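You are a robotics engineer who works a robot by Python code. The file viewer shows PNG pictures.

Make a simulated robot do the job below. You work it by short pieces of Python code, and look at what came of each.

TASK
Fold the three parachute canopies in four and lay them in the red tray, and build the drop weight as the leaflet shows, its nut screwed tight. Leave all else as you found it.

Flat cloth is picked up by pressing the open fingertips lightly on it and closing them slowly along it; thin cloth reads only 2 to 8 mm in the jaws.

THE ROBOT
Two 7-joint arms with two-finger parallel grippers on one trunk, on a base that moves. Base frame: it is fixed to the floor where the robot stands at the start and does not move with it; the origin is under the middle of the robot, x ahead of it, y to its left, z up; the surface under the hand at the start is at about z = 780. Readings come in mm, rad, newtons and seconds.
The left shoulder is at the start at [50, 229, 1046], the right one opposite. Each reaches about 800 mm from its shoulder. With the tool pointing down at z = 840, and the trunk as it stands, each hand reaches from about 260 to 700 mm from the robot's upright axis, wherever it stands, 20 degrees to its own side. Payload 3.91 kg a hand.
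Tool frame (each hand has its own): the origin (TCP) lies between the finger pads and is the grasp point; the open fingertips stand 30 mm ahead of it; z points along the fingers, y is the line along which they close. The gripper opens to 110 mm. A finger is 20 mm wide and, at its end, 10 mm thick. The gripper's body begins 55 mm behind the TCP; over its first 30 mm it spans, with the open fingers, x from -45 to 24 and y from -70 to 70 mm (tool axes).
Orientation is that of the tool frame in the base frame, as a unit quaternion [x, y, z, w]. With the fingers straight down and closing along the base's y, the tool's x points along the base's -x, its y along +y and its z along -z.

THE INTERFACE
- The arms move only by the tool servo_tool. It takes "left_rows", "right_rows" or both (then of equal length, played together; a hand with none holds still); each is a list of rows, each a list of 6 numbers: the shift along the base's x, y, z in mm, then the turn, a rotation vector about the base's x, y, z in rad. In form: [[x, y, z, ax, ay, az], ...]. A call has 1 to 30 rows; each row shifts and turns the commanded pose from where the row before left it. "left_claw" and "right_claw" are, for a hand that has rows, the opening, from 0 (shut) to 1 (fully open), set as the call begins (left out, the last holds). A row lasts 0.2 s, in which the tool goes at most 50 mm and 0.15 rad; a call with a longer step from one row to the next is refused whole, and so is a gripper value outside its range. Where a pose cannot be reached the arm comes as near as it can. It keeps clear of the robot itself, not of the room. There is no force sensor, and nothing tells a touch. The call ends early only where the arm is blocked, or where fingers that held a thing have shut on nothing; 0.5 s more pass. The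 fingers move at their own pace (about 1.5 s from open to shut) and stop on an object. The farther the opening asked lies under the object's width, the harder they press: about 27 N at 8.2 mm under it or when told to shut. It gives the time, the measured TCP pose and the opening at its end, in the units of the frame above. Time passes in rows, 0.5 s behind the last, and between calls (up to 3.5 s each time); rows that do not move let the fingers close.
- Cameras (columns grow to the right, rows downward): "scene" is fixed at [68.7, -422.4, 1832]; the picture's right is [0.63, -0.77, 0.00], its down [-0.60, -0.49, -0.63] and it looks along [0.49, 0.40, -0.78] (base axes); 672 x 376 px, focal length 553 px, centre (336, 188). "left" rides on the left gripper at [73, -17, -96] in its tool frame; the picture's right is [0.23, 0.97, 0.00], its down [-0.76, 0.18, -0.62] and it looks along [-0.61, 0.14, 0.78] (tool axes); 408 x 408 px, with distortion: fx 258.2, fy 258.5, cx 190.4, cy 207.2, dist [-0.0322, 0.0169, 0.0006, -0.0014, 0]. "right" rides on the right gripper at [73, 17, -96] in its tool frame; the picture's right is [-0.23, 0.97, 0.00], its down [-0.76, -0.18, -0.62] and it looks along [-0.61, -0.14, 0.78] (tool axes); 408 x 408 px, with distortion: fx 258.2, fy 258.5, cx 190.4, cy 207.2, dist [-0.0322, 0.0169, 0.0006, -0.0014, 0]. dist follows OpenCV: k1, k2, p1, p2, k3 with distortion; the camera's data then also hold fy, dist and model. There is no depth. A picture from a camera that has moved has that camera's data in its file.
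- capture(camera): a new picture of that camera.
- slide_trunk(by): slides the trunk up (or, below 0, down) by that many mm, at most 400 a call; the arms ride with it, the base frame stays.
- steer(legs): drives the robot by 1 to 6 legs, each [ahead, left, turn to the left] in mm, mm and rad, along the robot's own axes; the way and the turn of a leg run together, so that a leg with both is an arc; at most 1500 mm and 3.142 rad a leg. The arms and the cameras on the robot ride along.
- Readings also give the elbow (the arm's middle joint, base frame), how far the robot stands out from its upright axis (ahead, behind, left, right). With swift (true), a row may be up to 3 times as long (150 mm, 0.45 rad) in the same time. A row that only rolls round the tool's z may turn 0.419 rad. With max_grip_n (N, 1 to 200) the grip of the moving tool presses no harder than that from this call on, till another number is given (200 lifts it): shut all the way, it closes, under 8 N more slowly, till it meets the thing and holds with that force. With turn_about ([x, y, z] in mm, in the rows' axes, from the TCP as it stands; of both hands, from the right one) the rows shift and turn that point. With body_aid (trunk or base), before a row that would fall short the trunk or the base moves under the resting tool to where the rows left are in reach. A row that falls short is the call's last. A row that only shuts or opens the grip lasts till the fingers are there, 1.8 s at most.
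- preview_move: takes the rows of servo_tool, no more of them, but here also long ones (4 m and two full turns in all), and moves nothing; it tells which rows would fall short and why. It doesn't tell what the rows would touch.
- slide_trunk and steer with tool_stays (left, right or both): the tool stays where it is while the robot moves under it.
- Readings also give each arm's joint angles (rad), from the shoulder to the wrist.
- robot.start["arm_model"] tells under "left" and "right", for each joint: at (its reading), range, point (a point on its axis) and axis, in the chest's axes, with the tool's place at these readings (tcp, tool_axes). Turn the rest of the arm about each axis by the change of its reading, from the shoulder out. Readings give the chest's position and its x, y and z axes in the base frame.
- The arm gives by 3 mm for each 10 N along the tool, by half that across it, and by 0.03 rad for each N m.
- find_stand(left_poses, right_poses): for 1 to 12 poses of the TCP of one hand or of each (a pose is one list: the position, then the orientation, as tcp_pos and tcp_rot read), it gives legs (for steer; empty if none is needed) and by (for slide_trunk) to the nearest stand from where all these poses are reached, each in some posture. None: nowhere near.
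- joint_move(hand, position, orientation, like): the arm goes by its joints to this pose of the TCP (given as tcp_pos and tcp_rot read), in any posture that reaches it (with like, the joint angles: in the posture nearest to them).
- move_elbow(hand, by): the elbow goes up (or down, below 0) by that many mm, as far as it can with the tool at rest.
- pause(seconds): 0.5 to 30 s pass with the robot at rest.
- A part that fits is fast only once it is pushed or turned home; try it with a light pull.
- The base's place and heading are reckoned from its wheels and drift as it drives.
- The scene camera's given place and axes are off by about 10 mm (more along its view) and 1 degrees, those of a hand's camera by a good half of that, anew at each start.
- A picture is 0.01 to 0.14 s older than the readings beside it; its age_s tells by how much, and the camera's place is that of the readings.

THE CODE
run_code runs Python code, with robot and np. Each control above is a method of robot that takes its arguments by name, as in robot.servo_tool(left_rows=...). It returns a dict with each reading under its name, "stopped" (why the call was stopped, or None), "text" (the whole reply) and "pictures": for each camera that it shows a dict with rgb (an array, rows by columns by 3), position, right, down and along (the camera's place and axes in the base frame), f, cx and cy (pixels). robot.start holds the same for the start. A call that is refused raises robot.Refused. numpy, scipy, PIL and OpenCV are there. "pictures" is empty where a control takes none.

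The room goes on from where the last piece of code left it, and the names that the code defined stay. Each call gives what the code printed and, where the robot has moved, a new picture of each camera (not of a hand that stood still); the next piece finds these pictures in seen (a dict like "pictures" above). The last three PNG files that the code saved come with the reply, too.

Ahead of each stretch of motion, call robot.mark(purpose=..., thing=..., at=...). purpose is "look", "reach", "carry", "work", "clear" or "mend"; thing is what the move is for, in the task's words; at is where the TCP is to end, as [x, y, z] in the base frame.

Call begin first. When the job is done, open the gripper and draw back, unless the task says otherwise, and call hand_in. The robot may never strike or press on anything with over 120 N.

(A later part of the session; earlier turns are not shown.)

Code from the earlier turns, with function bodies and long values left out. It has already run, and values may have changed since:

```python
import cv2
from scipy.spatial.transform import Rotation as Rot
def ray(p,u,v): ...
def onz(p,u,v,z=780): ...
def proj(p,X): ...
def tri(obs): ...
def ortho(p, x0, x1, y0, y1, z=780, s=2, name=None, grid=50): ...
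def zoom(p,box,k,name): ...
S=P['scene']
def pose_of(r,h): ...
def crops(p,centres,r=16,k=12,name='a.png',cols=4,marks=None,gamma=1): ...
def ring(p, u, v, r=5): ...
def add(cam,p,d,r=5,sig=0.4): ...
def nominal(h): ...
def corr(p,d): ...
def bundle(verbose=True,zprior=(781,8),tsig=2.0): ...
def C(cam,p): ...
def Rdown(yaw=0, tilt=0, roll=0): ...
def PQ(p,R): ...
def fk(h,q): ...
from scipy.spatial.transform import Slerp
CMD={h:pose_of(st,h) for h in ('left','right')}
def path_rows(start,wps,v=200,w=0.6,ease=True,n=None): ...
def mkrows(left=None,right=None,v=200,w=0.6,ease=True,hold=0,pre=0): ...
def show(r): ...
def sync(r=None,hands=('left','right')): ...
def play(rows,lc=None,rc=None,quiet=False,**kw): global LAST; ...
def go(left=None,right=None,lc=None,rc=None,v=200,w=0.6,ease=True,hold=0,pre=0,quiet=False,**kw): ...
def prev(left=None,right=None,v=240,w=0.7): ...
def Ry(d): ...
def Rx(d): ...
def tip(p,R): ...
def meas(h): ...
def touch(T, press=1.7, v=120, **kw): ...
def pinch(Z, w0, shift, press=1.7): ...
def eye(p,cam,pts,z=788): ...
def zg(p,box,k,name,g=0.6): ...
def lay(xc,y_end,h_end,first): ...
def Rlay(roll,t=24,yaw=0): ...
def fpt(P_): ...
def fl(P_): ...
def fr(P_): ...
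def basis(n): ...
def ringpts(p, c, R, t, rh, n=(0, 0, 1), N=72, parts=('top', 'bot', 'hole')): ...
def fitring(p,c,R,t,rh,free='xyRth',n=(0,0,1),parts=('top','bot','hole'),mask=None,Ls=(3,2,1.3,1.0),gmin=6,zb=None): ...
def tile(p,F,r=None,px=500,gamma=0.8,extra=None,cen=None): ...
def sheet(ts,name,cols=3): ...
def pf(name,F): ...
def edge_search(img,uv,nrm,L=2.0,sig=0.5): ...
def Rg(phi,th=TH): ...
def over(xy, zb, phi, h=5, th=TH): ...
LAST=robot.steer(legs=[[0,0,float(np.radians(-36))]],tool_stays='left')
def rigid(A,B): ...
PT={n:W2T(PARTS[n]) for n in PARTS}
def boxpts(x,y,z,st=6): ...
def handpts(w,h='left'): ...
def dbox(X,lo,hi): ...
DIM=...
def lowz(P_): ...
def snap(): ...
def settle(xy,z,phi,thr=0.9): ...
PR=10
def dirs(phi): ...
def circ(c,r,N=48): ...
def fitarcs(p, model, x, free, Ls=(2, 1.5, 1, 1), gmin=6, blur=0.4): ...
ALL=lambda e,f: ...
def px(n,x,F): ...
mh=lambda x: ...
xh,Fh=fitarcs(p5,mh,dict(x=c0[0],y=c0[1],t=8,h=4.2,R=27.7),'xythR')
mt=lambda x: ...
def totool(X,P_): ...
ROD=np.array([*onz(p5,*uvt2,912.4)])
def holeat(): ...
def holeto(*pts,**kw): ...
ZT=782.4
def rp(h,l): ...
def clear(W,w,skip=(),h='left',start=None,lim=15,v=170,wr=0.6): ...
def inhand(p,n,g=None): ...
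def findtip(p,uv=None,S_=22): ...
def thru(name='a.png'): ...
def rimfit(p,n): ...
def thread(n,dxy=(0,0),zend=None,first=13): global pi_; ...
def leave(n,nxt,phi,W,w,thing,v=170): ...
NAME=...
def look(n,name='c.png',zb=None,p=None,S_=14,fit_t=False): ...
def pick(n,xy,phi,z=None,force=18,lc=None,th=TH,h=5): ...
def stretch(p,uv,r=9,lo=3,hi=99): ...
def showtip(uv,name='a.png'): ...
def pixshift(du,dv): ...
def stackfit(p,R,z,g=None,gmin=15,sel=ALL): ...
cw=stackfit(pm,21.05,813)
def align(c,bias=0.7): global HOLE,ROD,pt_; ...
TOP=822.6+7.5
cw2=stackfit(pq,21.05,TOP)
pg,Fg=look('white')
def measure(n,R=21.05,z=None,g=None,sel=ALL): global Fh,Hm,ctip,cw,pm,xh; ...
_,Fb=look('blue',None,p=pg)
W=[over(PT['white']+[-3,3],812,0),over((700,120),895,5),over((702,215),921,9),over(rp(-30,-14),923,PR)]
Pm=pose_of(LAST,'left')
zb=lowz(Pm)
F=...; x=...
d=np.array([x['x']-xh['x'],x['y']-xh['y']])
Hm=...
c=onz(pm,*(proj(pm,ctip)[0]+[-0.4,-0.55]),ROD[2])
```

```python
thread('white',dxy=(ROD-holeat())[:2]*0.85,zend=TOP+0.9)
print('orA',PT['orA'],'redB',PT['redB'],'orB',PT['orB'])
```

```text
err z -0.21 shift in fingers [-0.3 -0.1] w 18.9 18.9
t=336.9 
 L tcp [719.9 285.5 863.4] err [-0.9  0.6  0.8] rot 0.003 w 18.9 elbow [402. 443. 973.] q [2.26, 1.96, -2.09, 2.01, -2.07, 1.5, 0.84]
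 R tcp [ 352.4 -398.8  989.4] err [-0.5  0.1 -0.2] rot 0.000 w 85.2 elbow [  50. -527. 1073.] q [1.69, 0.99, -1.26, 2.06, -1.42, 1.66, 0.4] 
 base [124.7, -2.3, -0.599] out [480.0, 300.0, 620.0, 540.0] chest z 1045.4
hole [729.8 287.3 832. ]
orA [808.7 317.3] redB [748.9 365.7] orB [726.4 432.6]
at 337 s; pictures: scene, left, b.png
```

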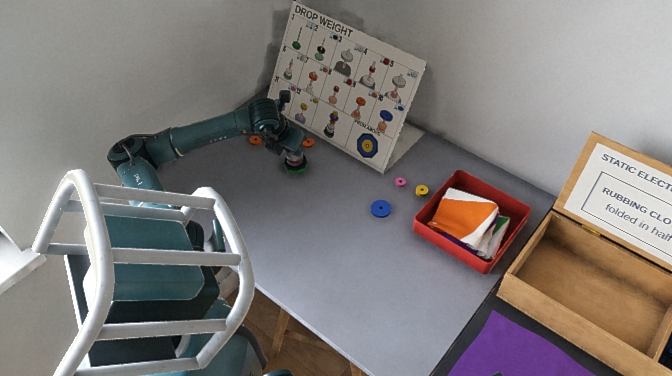

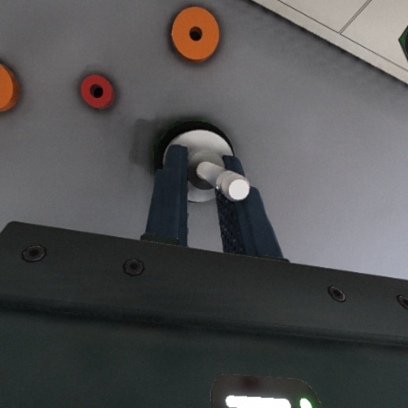

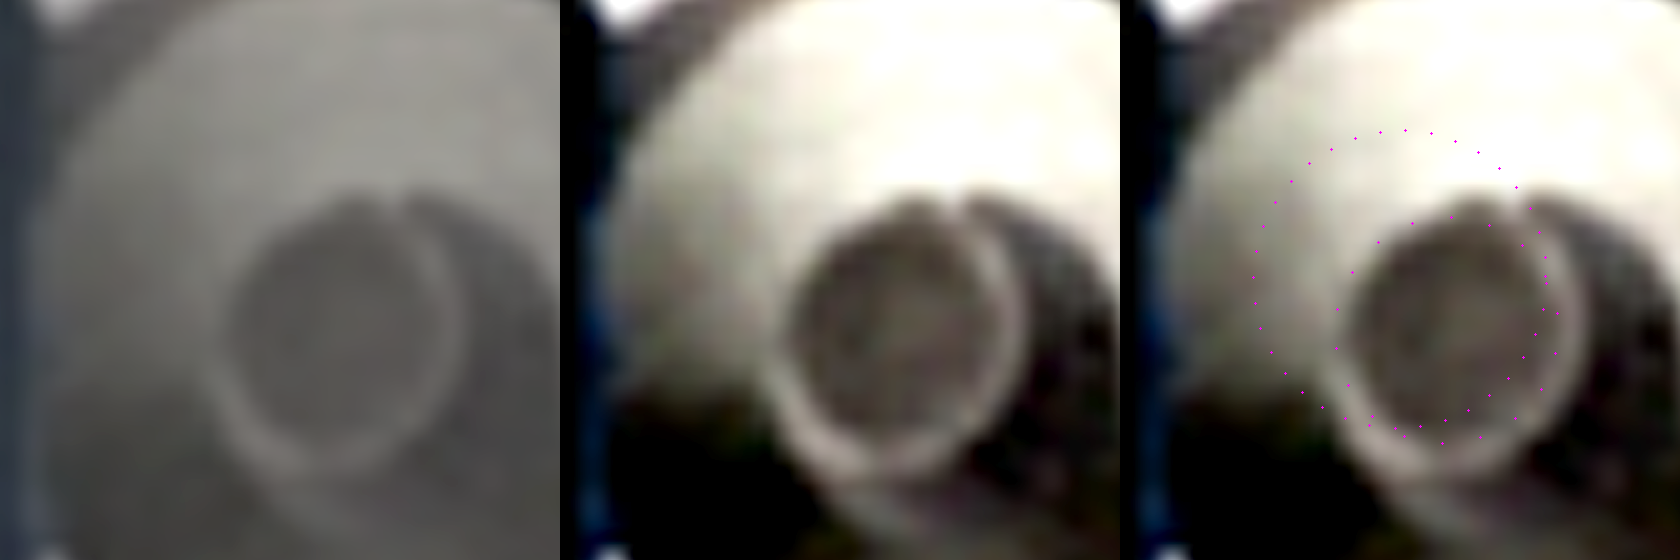

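```python
def path_rows(start,wps,v=200,w=0.6,ease=True,n=None):
    ps=[start[0]]+[np.array(x[0],float) for x in wps]; Rs=[start[1]]
    for x in wps: Rs.append(Rs[-1] if x[1] is None else x[1])
    vs=[x[2] if len(x)>2 else v for x in wps]
    cost=[max(np.linalg.norm(ps[i+1]-ps[i])/(vs[i]*.2),Rot.from_matrix(Rs[i+1]@Rs[i].T).magnitude()/(w*.2),1e-6) for i in range(len(wps))]
    cum=np.r_[0,np.cumsum(cost)]
    if n is None: n=max(1,int(np.ceil(cum[-1]))+(1 if ease and cum[-1]>1.5 else 0))
    wt=np.ones(n)
    if ease and n>=3: wt[0]=wt[-1]=0.5
    s=np.r_[0,np.cumsum(wt)]/wt.sum()*cum[-1]; s[-1]=cum[-1]; s=np.clip(s,0,cum[-1])
    Pp=np.stack([np.interp(s,cum,np.array(ps)[:,k]) for k in range(3)],1); Q=Slerp(cum,Rot.from_matrix(Rs))(s)
    return [np.r_[Pp[i+1]-Pp[i],(Q[i+1]*Q[i].inv()).as_rotvec()].tolist() for i in range(n)]
def sp(P_,v): return (P_[0],P_[1],v)
def leave(n,nxt,phi,W,w,v=170,wr=0.7):
    m=clear(W,w,skip=['stack'],v=v,wr=wr);assert m>4
    robot.mark(purpose='clear',thing=NAME[n],at=W[1][0].round().tolist())
    r=play({'left':[[0.]*6]},lc=w,quiet=True);print('open',r['left_gripper_width'])
    robot.mark(purpose='reach',thing=NAME[nxt],at=over(PT[nxt],ZT,phi)[0].round().tolist())
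    go(W,v=v,w=wr,hold=1)
ROD[:2]=holeat()[:2];TOP=831.3+22;OFF=np.array([-6,11,0.]);RS=22
PT['orA']=PT['orA']+[1,-1]
W=[sp(over(rp(-8,0),875,PR),80),sp(over(rp(-10,4),928,5),100),over((770,325),930,-40),over(PT['orA']+[-4,4],885,-72),sp(over(PT['orA'],820,-75),120)]
r=prev(W,v=170,w=0.7);assert 'every row' in r['text']
clear([over(PT['orA'],782,-75)],46,skip=['orA'],start=W[-1][:2],lim=25)
clear(W,54,skip=['stack'],lim=25,wr=0.7)
```

```text
every row is in reach
clearance {'stack/fing': 20.7, 'leaflet/fing': 11.1, 'rod/body': 18.8, 'stack/body': 18.0, 'leaflet/body': 24.9}
clearance {'rod/fing': 16.7, 'rod/body': 14.1, 'stack/fing': 8.3}
at 337 s; pictures: scene
```

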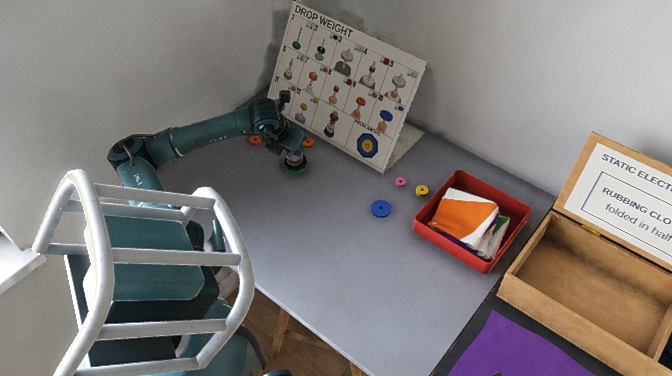

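```python
leave('white','orA',-75,W,54)
pg,Fg=look('orA')
```

```text
clearance {'rod/body': 14.1, 'stack/fing': 8.3}
open 53.7
t=342.1 
 L tcp [807.2 325.2 852.2] err [-0.3  0.6  0.8] rot 0.008 w 53.7 elbow [ 486.  406. 1043.] q [2.12, 1.58, -2.19, 1.06, -1.12, 1.37, -1.28]
 R tcp [ 352.5 -398.8  989.4] err [-0.4  0.1 -0.2] rot 0.000 w 85.2 elbow [  50. -528. 1073.] q [1.68, 0.99, -1.26, 2.06, -1.43, 1.66, 0.4] 
 base [124.7, -2.3, -0.599] out [480.0, 300.0, 760.0, 540.0] chest z 1046.0
orA c [811.34, 315.24, 790.4] D 31.79 t 8.00 hole 8.42 rms 0.05 {'top': 55, 'hole': 36}
  shift [ 1.6 -1.1]
at 342 s; pictures: scene, left, c.png
```

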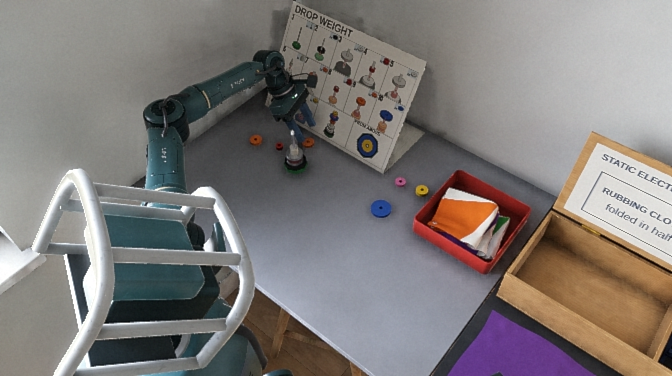

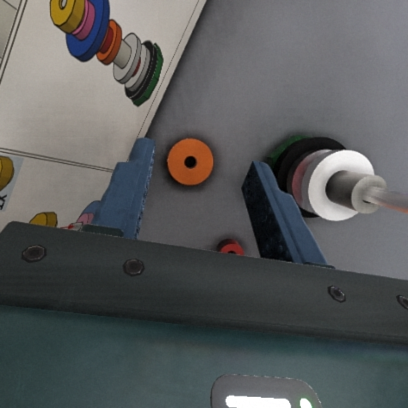

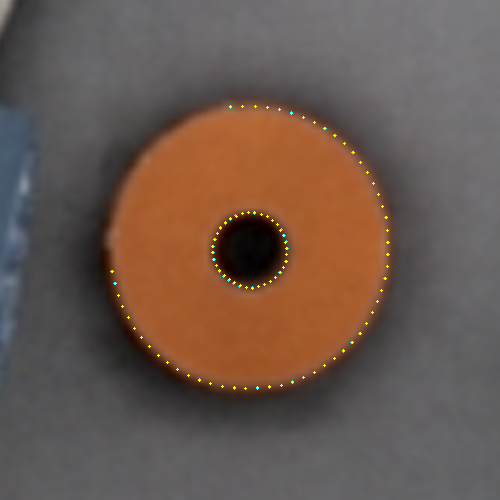

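```python
print('leaflet edge',onz(pg,146,137,782).round(1),onz(pg,205,5,782).round(1))
zg(pg,(30,0,190,120),7,'b.png',0.7)
PT['orA']=Fg['c'][:2]
pick('orA',PT['orA'],-75,z=780.3,lc=44)
W=[sp(over(PT['orA'],815,-75),110),over(PT['orA']+[-4,4],890,-72),over((770,328),928,-40),over(rp(-8,34),926,-5),over(rp(-30,16),923,PR)]
assert clear(W,32,wr=0.7)>8
robot.mark(purpose='carry',thing='orange disc onto the rod',at=over(ROD[:2],TOP,PR)[0].round().tolist())
go(W,v=170,w=0.7,hold=1)
measure('orA',z=831.0)
```

```text
leaflet edge [845.8 314.  782. ] [846.9 222.  782. ]
low corner 782.79 err 2.49
width 31.3
clearance {}
t=347.9 
 L tcp [688.5 296.  955.4] err [-0.5 -0.4  1. ] rot 0.004 w 31.3 elbow [400. 447. 988.] q [2.19, 1.95, -1.72, 2.08, -1.91, 1.77, 0.8]
 R tcp [ 352.6 -398.8  989.3] err [-0.3  0.1 -0.3] rot 0.000 w 85.2 elbow [  50. -528. 1073.] q [1.68, 0.99, -1.26, 2.06, -1.43, 1.66, 0.4] 
 base [124.7, -2.3, -0.599] out [480.0, 300.0, 610.0, 540.0] chest z 1046.3
orA {'x': 696.89, 'y': 297.83, 'h': 4.41, 'R': 15.64} rms 0.05
in hand h,lat [4.9 0.3]
stack(30 pts) {'x': 728.36, 'y': 287.85, 'R': 20.92} rms 0.07
tip [728.9 286.6 912.4] vs last [-0.9 -0.7  0. ]
at 348 s; pictures: scene, left, b.png, a.png
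```

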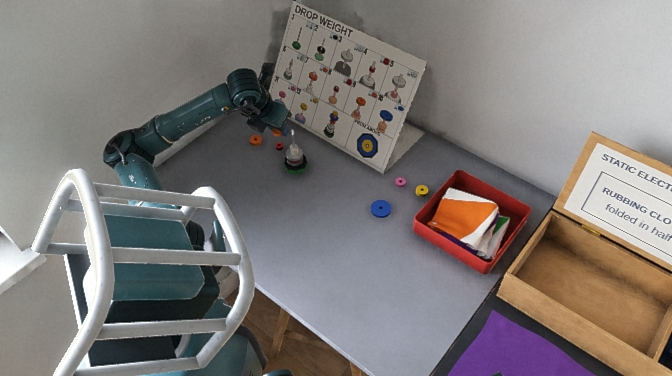

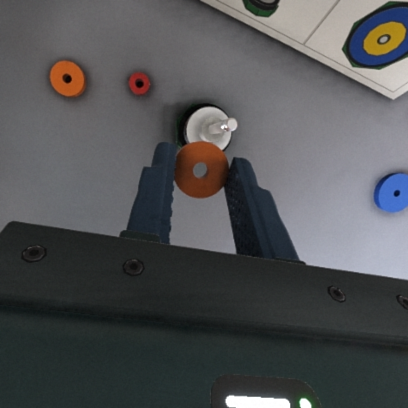

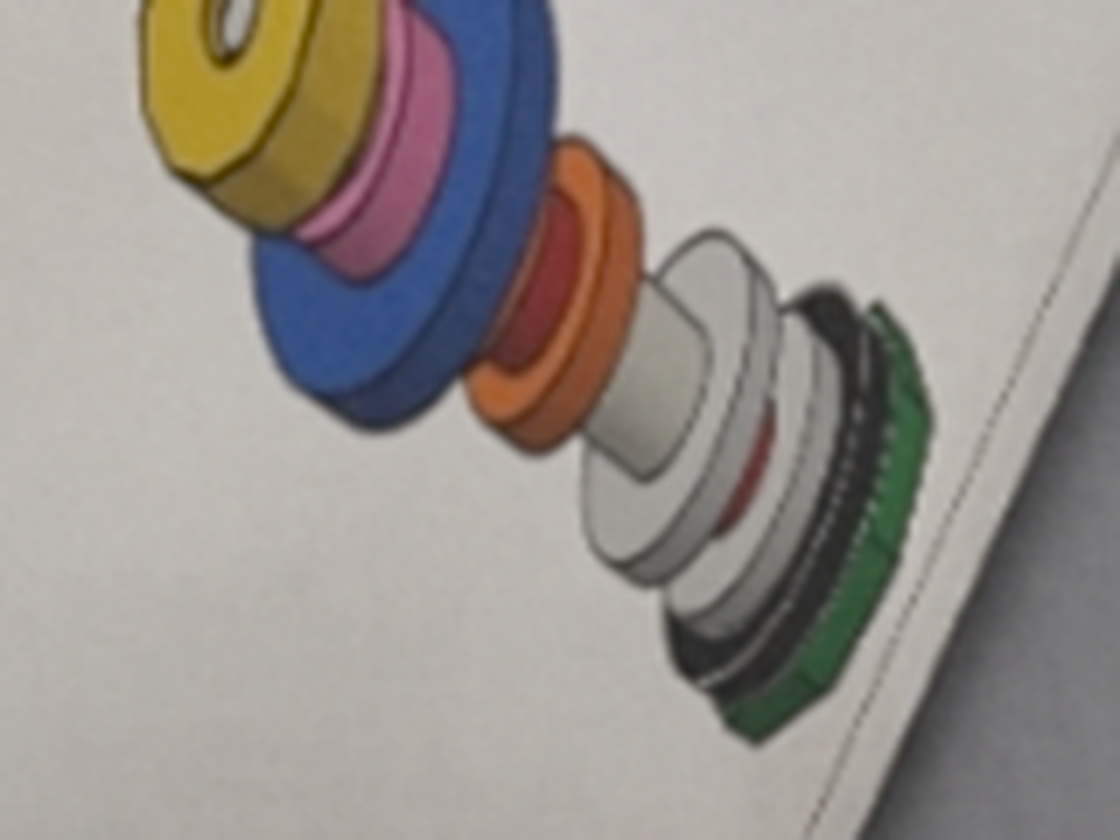

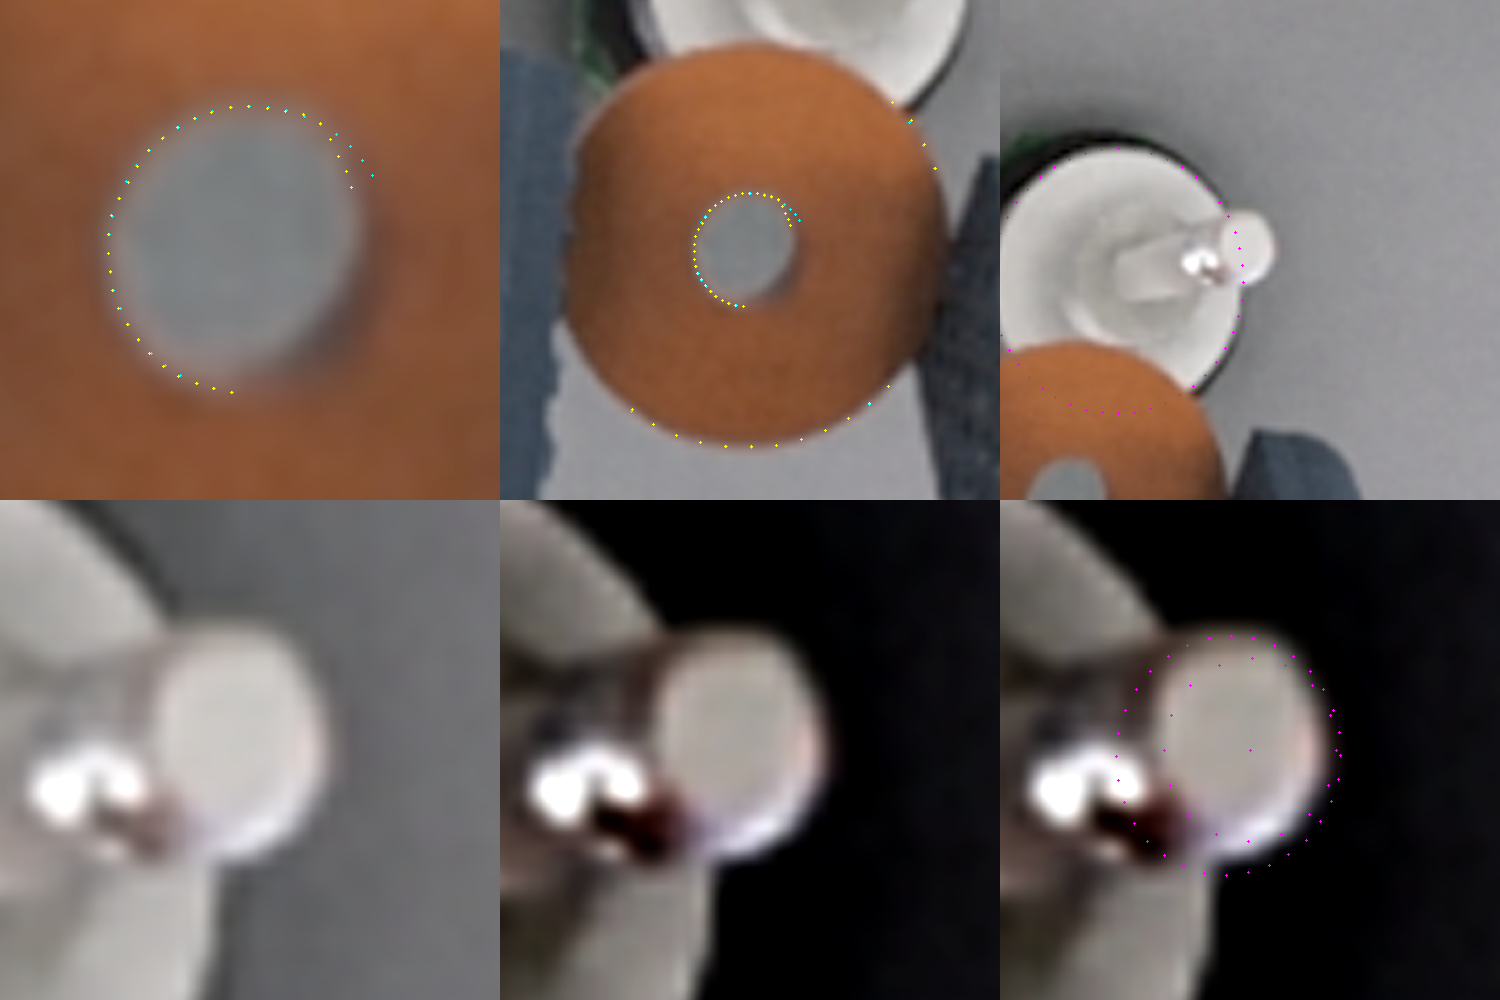

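```python
def shift(box,A=None,B=None):
    A=(A or S)['rgb'];B=(B or robot.capture(camera='scene')['pictures']['scene'])['rgb']
    a,b=[cv2.cvtColor(np.ascontiguousarray(x[box[1]:box[3],box[0]:box[2]]),cv2.COLOR_RGB2GRAY).astype(np.float32) for x in (A,B)]
    return np.round(cv2.phaseCorrelate(a,b,cv2.createHanningWindow(a.shape[::-1],cv2.CV_32F))[0],2)
print('leaflet shift px',shift((340,90,410,176)),shift((290,5,360,70)))
c=onz(pm,*(proj(pm,ctip)[0]+[-0.6,-0.65]),ROD[2])
align(c)
```

```text
leaflet shift px [0. 0.] [0. 0.]
hole-tip [-0.2  0.3  3.1]
at 349 s; pictures: scene, left, b.png
```

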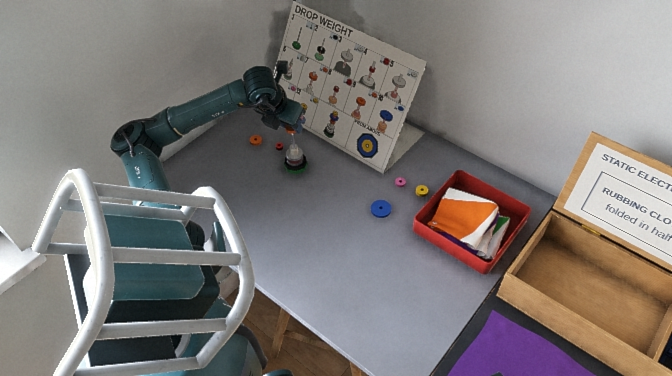

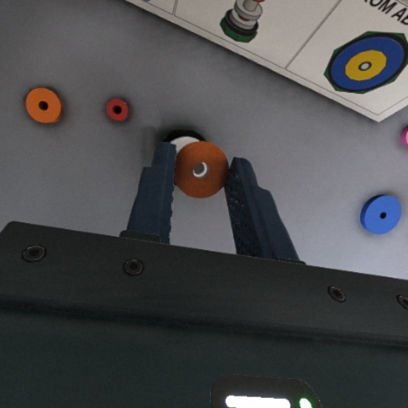

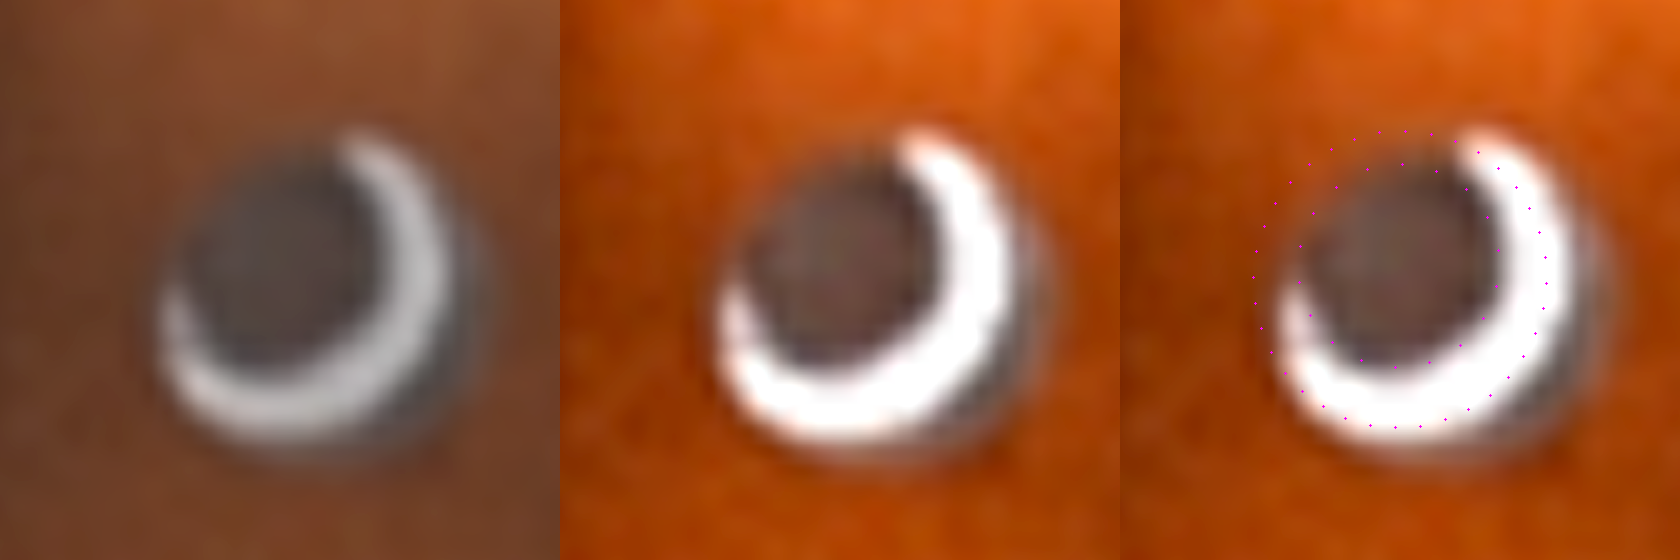

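```python
thread('orA',dxy=pixshift(0.1,-0.4),zend=TOP+0.7)
ROD[:2]=holeat()[:2];TOP=853.3+7.5;OFF=np.array([-12,11,0.])
PT['redB']=PT['redB']+[1,-1.5]
W=[sp(over(rp(-8,0),885,PR),80),sp(over(rp(-10,4),928,5),100),over((738,345),928,-22),over(PT['redB']+[0,2],885,-35),sp(over(PT['redB'],822,-35),120)]
r=prev(W,v=170,w=0.7);assert 'every row' in r['text']
assert clear([over(PT['redB'],782,-35)],36,skip=['redB'],start=W[-1][:2],lim=25)>8
leave('orA','redB',-35,W,56)
pg,Fg=look('redB')
```

```text
err z 0.08 shift in fingers [0.1 0.1] w 31.3 31.3
t=351.4 
 L tcp [721.4 285.8 885.5] err [-0.7 -0.   1. ] rot 0.005 w 31.3 elbow [406. 447. 997.] q [2.1, 1.92, -1.92, 2.0, -2.0, 1.5, 0.86]
 R tcp [ 352.5 -398.8  989.3] err [-0.4  0.1 -0.3] rot 0.000 w 85.2 elbow [  50. -528. 1074.] q [1.68, 0.99, -1.26, 2.07, -1.43, 1.66, 0.4] 
 base [124.7, -2.3, -0.599] out [480.0, 300.0, 620.0, 540.0] chest z 1046.8
hole [729.8 287.7 854.1]
every row is in reach
clearance {'stack/fing': 21.1, 'stack/body': 20.2}
clearance {'stack/fing': 12.9}
open 56.3
t=355.2 
 L tcp [742.5 368.5 853.9] err [-0.4 -0.6  0.5] rot 0.006 w 56.3 elbow [383. 448. 970.] q [2.21, 2.02, -1.95, 1.58, -1.66, 1.38, -0.42]
 R tcp [ 352.6 -398.8  989.4] err [-0.3  0.1 -0.2] rot 0.000 w 85.2 elbow [  50. -528. 1073.] q [1.68, 0.99, -1.26, 2.06, -1.43, 1.66, 0.4] 
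 base [124.7, -2.3, -0.599] out [480.0, 300.0, 710.0, 540.0] chest z 1046.4
redB c [750.61, 364.77, 793.4] D 19.74 t 11.00 hole 8.19 rms 0.06 {'top': 47, 'hole': 33}
  shift [0.7 0.6]
at 355 s; pictures: scene, left, b.png, c.png
```

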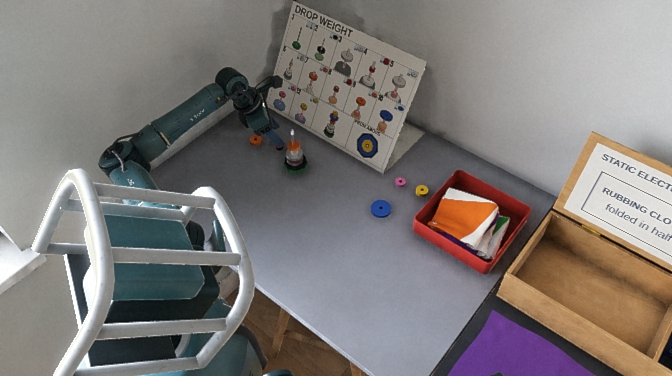

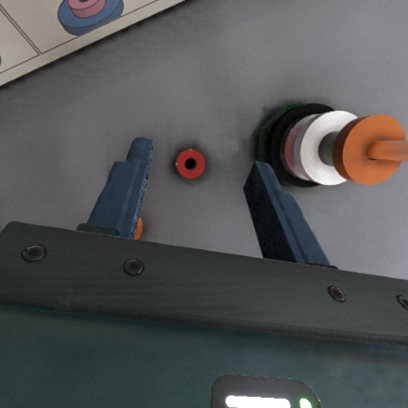

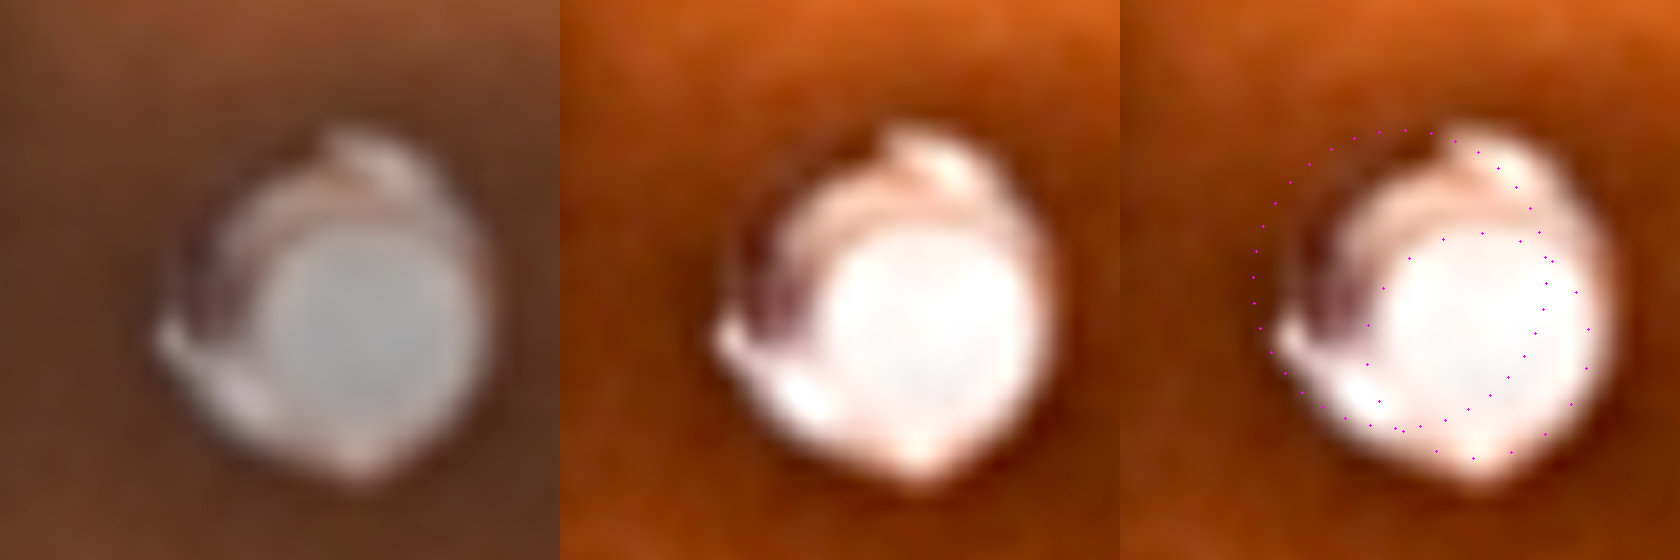

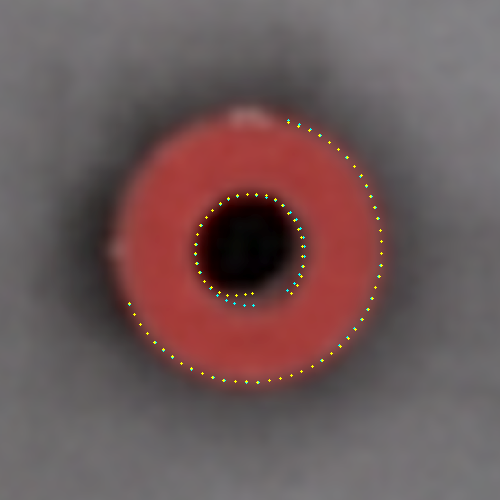

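```python
PT['redB']=Fg['c'][:2]
pick('redB',PT['redB'],-35,z=780.3,lc=34)
W=[sp(over(PT['redB'],815,-35),110),over(PT['redB']+[-3,2],890,-30),over((722,335),925,-8),over(rp(-30,14),923,PR)]
assert clear(W,20,wr=0.7)>8
robot.mark(purpose='carry',thing='red spacer onto the rod',at=over(ROD[:2],TOP,PR)[0].round().tolist())
go(W,v=170,w=0.7,hold=1)
measure('redB',R=15.8,z=TOP)
```

```text
low corner 781.56 err 1.26
width 18.9
clearance {}
t=360.0 
 L tcp [688.4 294.7 954.8] err [-0.9 -0.1  0.4] rot 0.005 w 18.9 elbow [400. 448. 993.] q [2.14, 1.94, -1.69, 2.08, -1.9, 1.75, 0.81]
 R tcp [ 352.6 -398.7  989.4] err [-0.3  0.2 -0.2] rot 0.000 w 85.2 elbow [  50. -528. 1073.] q [1.68, 0.99, -1.26, 2.06, -1.43, 1.66, 0.4] 
 base [124.7, -2.3, -0.599] out [480.0, 300.0, 610.0, 540.0] chest z 1046.3
redB {'x': 697.35, 'y': 296.66, 'h': 4.47, 'R': 9.68} rms 0.06
in hand h,lat [5.6 0.2]
stack(37 pts) {'x': 728.78, 'y': 288.01, 'R': 15.81} rms 0.10
tip [729.1 287.2 912.4] vs last [-0.7 -0.5  0. ]
at 360 s; pictures: scene, left, a.png
```

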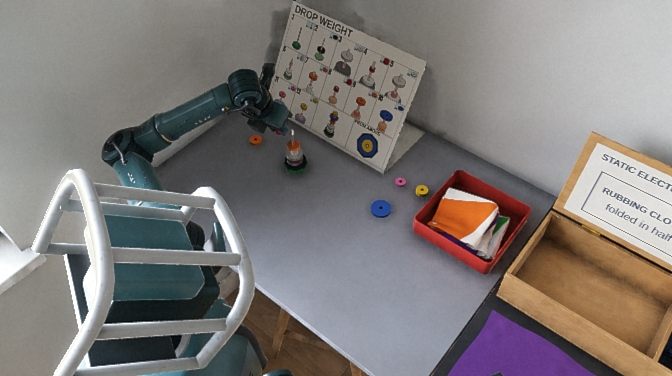

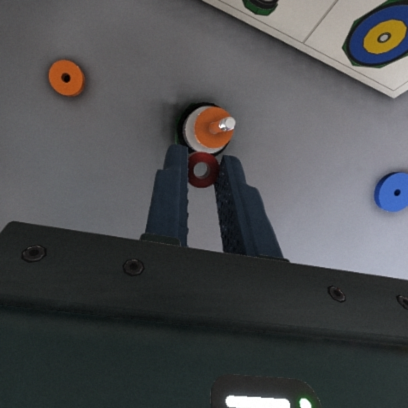

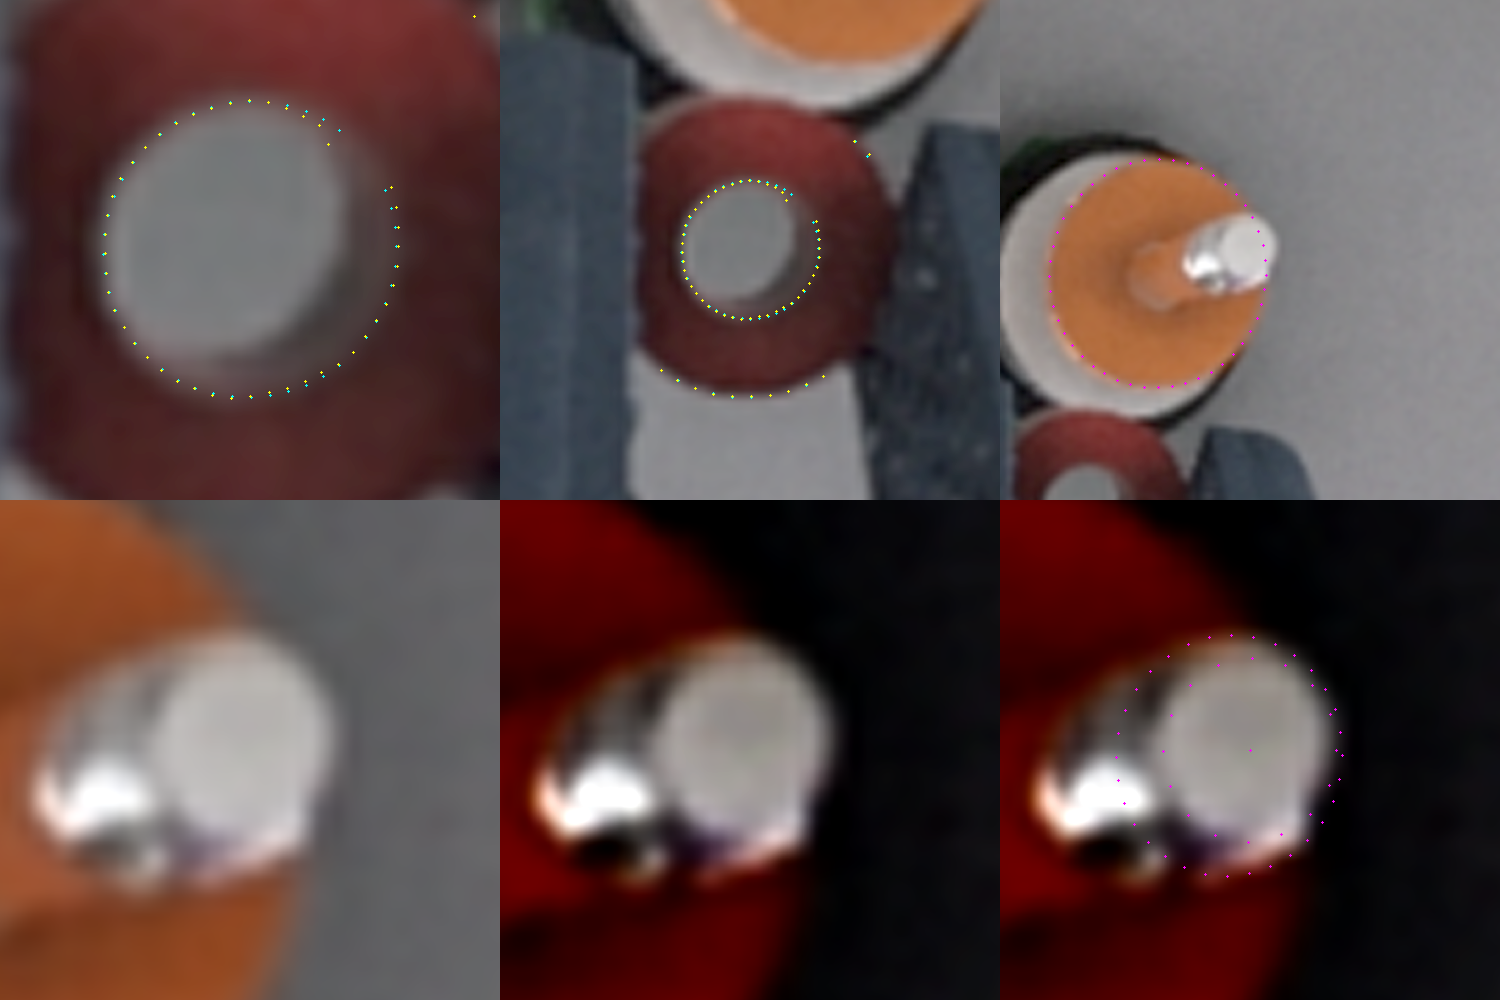

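```python
c=onz(pm,*(proj(pm,ctip)[0]+[-0.35,-0.3]),ROD[2])
align(c)
```

```text
hole-tip [ 0.5 -0.8  3.3]
at 361 s; pictures: scene, left, b.png
```

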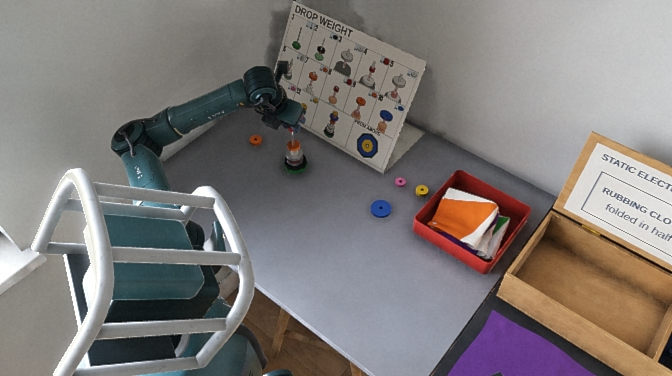

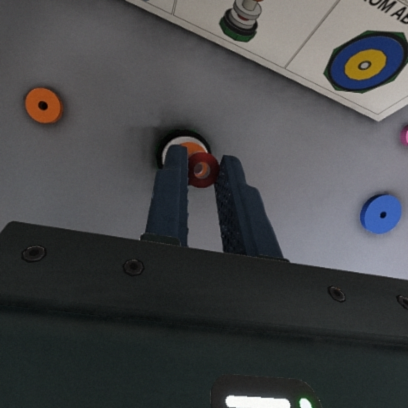

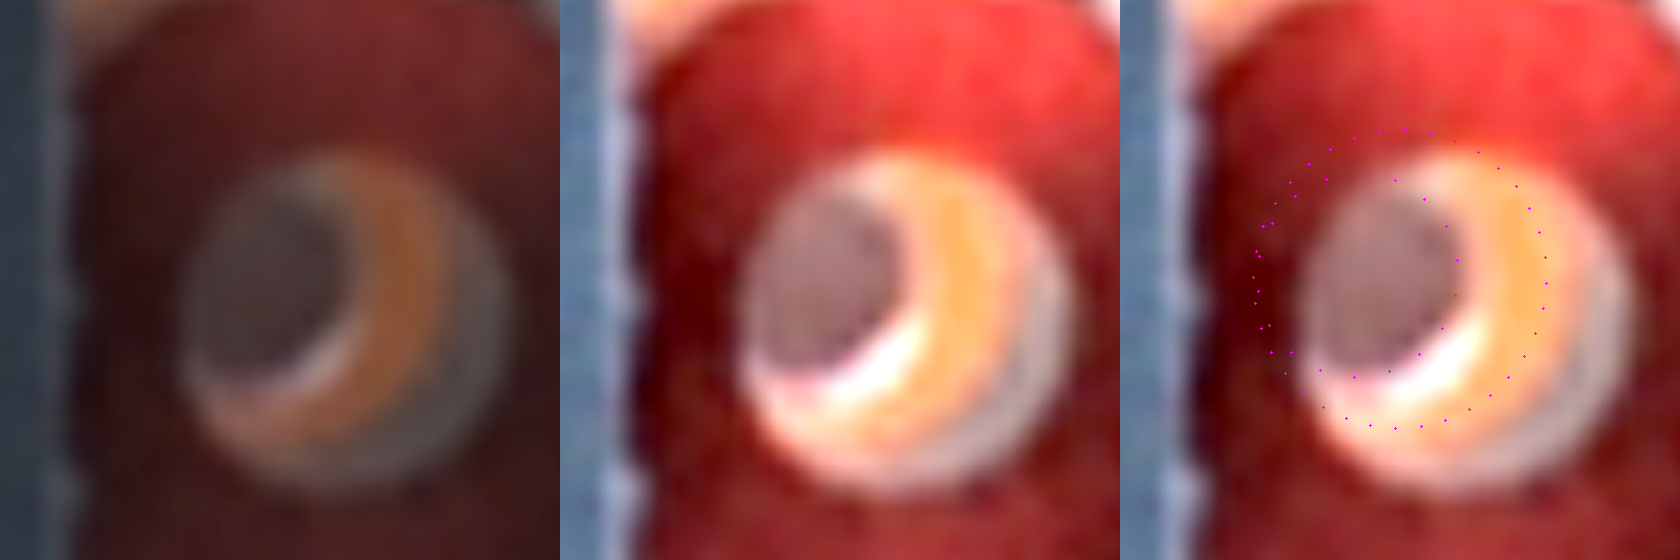

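```python
def thread(n,dxy=(0,0),zend=None,first=13):
    global pi_
    h0=holeat();e0=meas('left')[2]-CMD['left'][0][2];a=rimfit(pt_,n);w0=LAST['left_gripper_width']
    q=h0[:2]+dxy
    p,R=CMD['left'];D=lambda z:p+np.array([*q,z])-h0
    zend=TOP+0.7 if zend is None else zend;z1=max(ROD[2]-first,zend)
    go([(D(ROD[2]+1),R,10),(D(z1),R,26)],quiet=True,ease=False)
    pi_=thru('b.png');e=meas('left')[2]-CMD['left'][0][2]-e0;b=rimfit(pi_,n)
    print('err z',round(e,2),'shift in fingers',(b-a).round(2),'w',w0,LAST['left_gripper_width'])
    assert e<2.2 and np.abs(b-a).max()<0.9
    if z1>zend: h0=holeat();holeto((h0[0],h0[1],zend),v=70,hold=1)
    print('hole',holeat().round(2))
thread('redB',dxy=pixshift(-1.7,-0.1))
ROD[:2]=holeat()[:2];TOP=860.8+11
PT['orB']=PT['orB']+[1,-1.3]
W=[sp(over(rp(-8,0),895,PR),80),sp(over(rp(-10,4),928,5),100),over((725,370),915,5),sp(over(PT['orB'],820,5),150)]
r=prev(W,v=170,w=0.7);assert 'every row' in r['text']
assert clear([over(PT['orB'],782,5)],48,skip=['orB'],start=W[-1][:2],lim=25)>8
leave('redB','orB',5,W,48)
pg,Fg=look('orB')
```

```text
err z -0.02 shift in fingers [-0.2  0.2] w 18.9 18.9
t=363.3 
 L tcp [721.3 286.1 893.9] err [-0.3 -0.6  1.4] rot 0.004 w 18.9 elbow [ 407.  447. 1001.] q [2.08, 1.91, -1.88, 2.0, -1.98, 1.51, 0.85]
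 R tcp [ 352.5 -398.8  989.4] err [-0.4  0.1 -0.2] rot 0.000 w 85.2 elbow [  50. -528. 1074.] q [1.68, 0.99, -1.26, 2.07, -1.43, 1.66, 0.4] 
 base [124.7, -2.3, -0.599] out [480.0, 300.0, 620.0, 540.0] chest z 1047.1
hole [730.3 288.1 862.5]
every row is in reach
clearance {}
clearance {'rod/fing': 12.2}
open 47.8
t=366.7 
 L tcp [718.2 431.3 852.1] err [-0.7  0.7  0.7] rot 0.006 w 47.8 elbow [347. 454. 958.] q [2.15, 2.15, -1.86, 1.7, -1.96, 1.39, 0.25]
 R tcp [ 352.6 -398.8  989.4] err [-0.3  0.1 -0.2] rot 0.000 w 85.2 elbow [  50. -528. 1073.] q [1.68, 0.99, -1.26, 2.06, -1.43, 1.66, 0.4] 
 base [124.7, -2.3, -0.599] out [480.0, 300.0, 740.0, 540.0] chest z 1046.1
orB c [727.8, 431.93, 790.4] D 31.34 t 8.00 hole 8.25 rms 0.06 {'top': 52, 'hole': 36}
  shift [0.4 0.6]
at 367 s; pictures: scene, left, b.png, c.png
```

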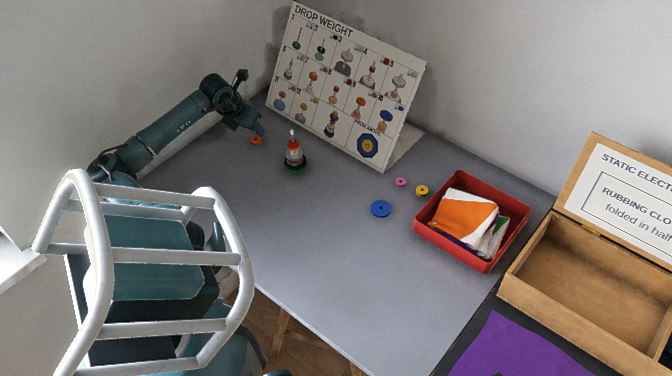

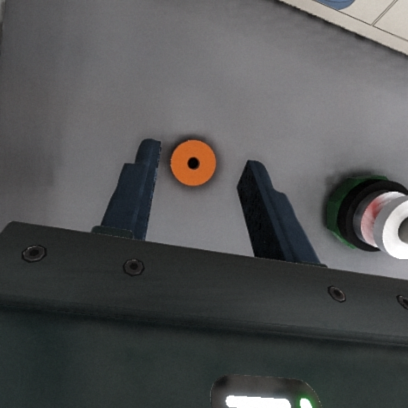

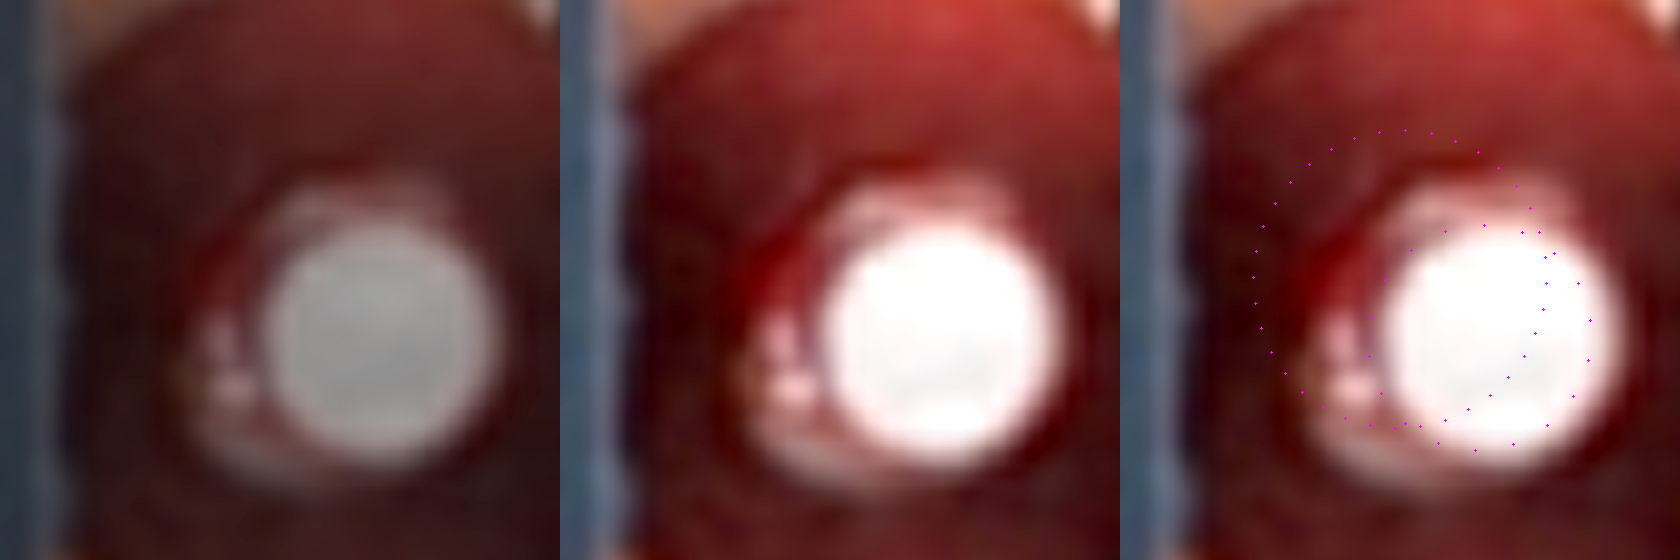

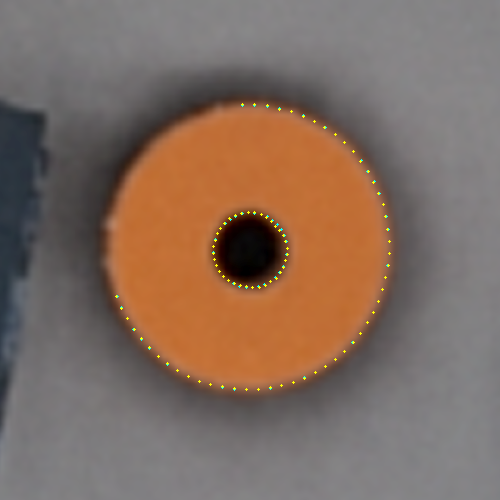

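```python
TOP=872.7
PT['orB']=Fg['c'][:2]
pick('orB',PT['orB'],5,z=778.8)
W=[sp(over(PT['orB']+[-1,-2],810,5),120),over((712,375),895,7),over((700,335),922,9),over(rp(-32,14),923,PR)]
assert clear(W,32,wr=0.7)>8
robot.mark(purpose='carry',thing='orange disc onto the rod',at=over(ROD[:2],TOP,PR)[0].round().tolist())
go(W,v=170,w=0.7,hold=1)
measure('orB',R=15.8,z=862)
```

```text
low corner 780.18 err 1.38
width 30.8
clearance {}
t=371.3 
 L tcp [686.8 293.9 955.6] err [-1.1 -0.9  1.2] rot 0.007 w 30.8 elbow [400. 448. 991.] q [2.16, 1.94, -1.7, 2.08, -1.9, 1.76, 0.82]
 R tcp [ 352.6 -398.8  989.4] err [-0.3  0.1 -0.2] rot 0.000 w 85.2 elbow [  50. -527. 1073.] q [1.69, 0.99, -1.26, 2.06, -1.43, 1.66, 0.4] 
 base [124.7, -2.3, -0.599] out [480.0, 300.0, 610.0, 540.0] chest z 1045.8
orB {'x': 696.31, 'y': 296.51, 'h': 3.84, 'R': 16.02} rms 0.24
in hand h,lat [6.2 0.7]
stack(25 pts) {'x': 728.17, 'y': 288.42, 'R': 15.68} rms 0.10
tip [728.5 287.7 912.4] vs last [-1.9 -0.4  0. ]
at 371 s; pictures: scene, left, a.png
```

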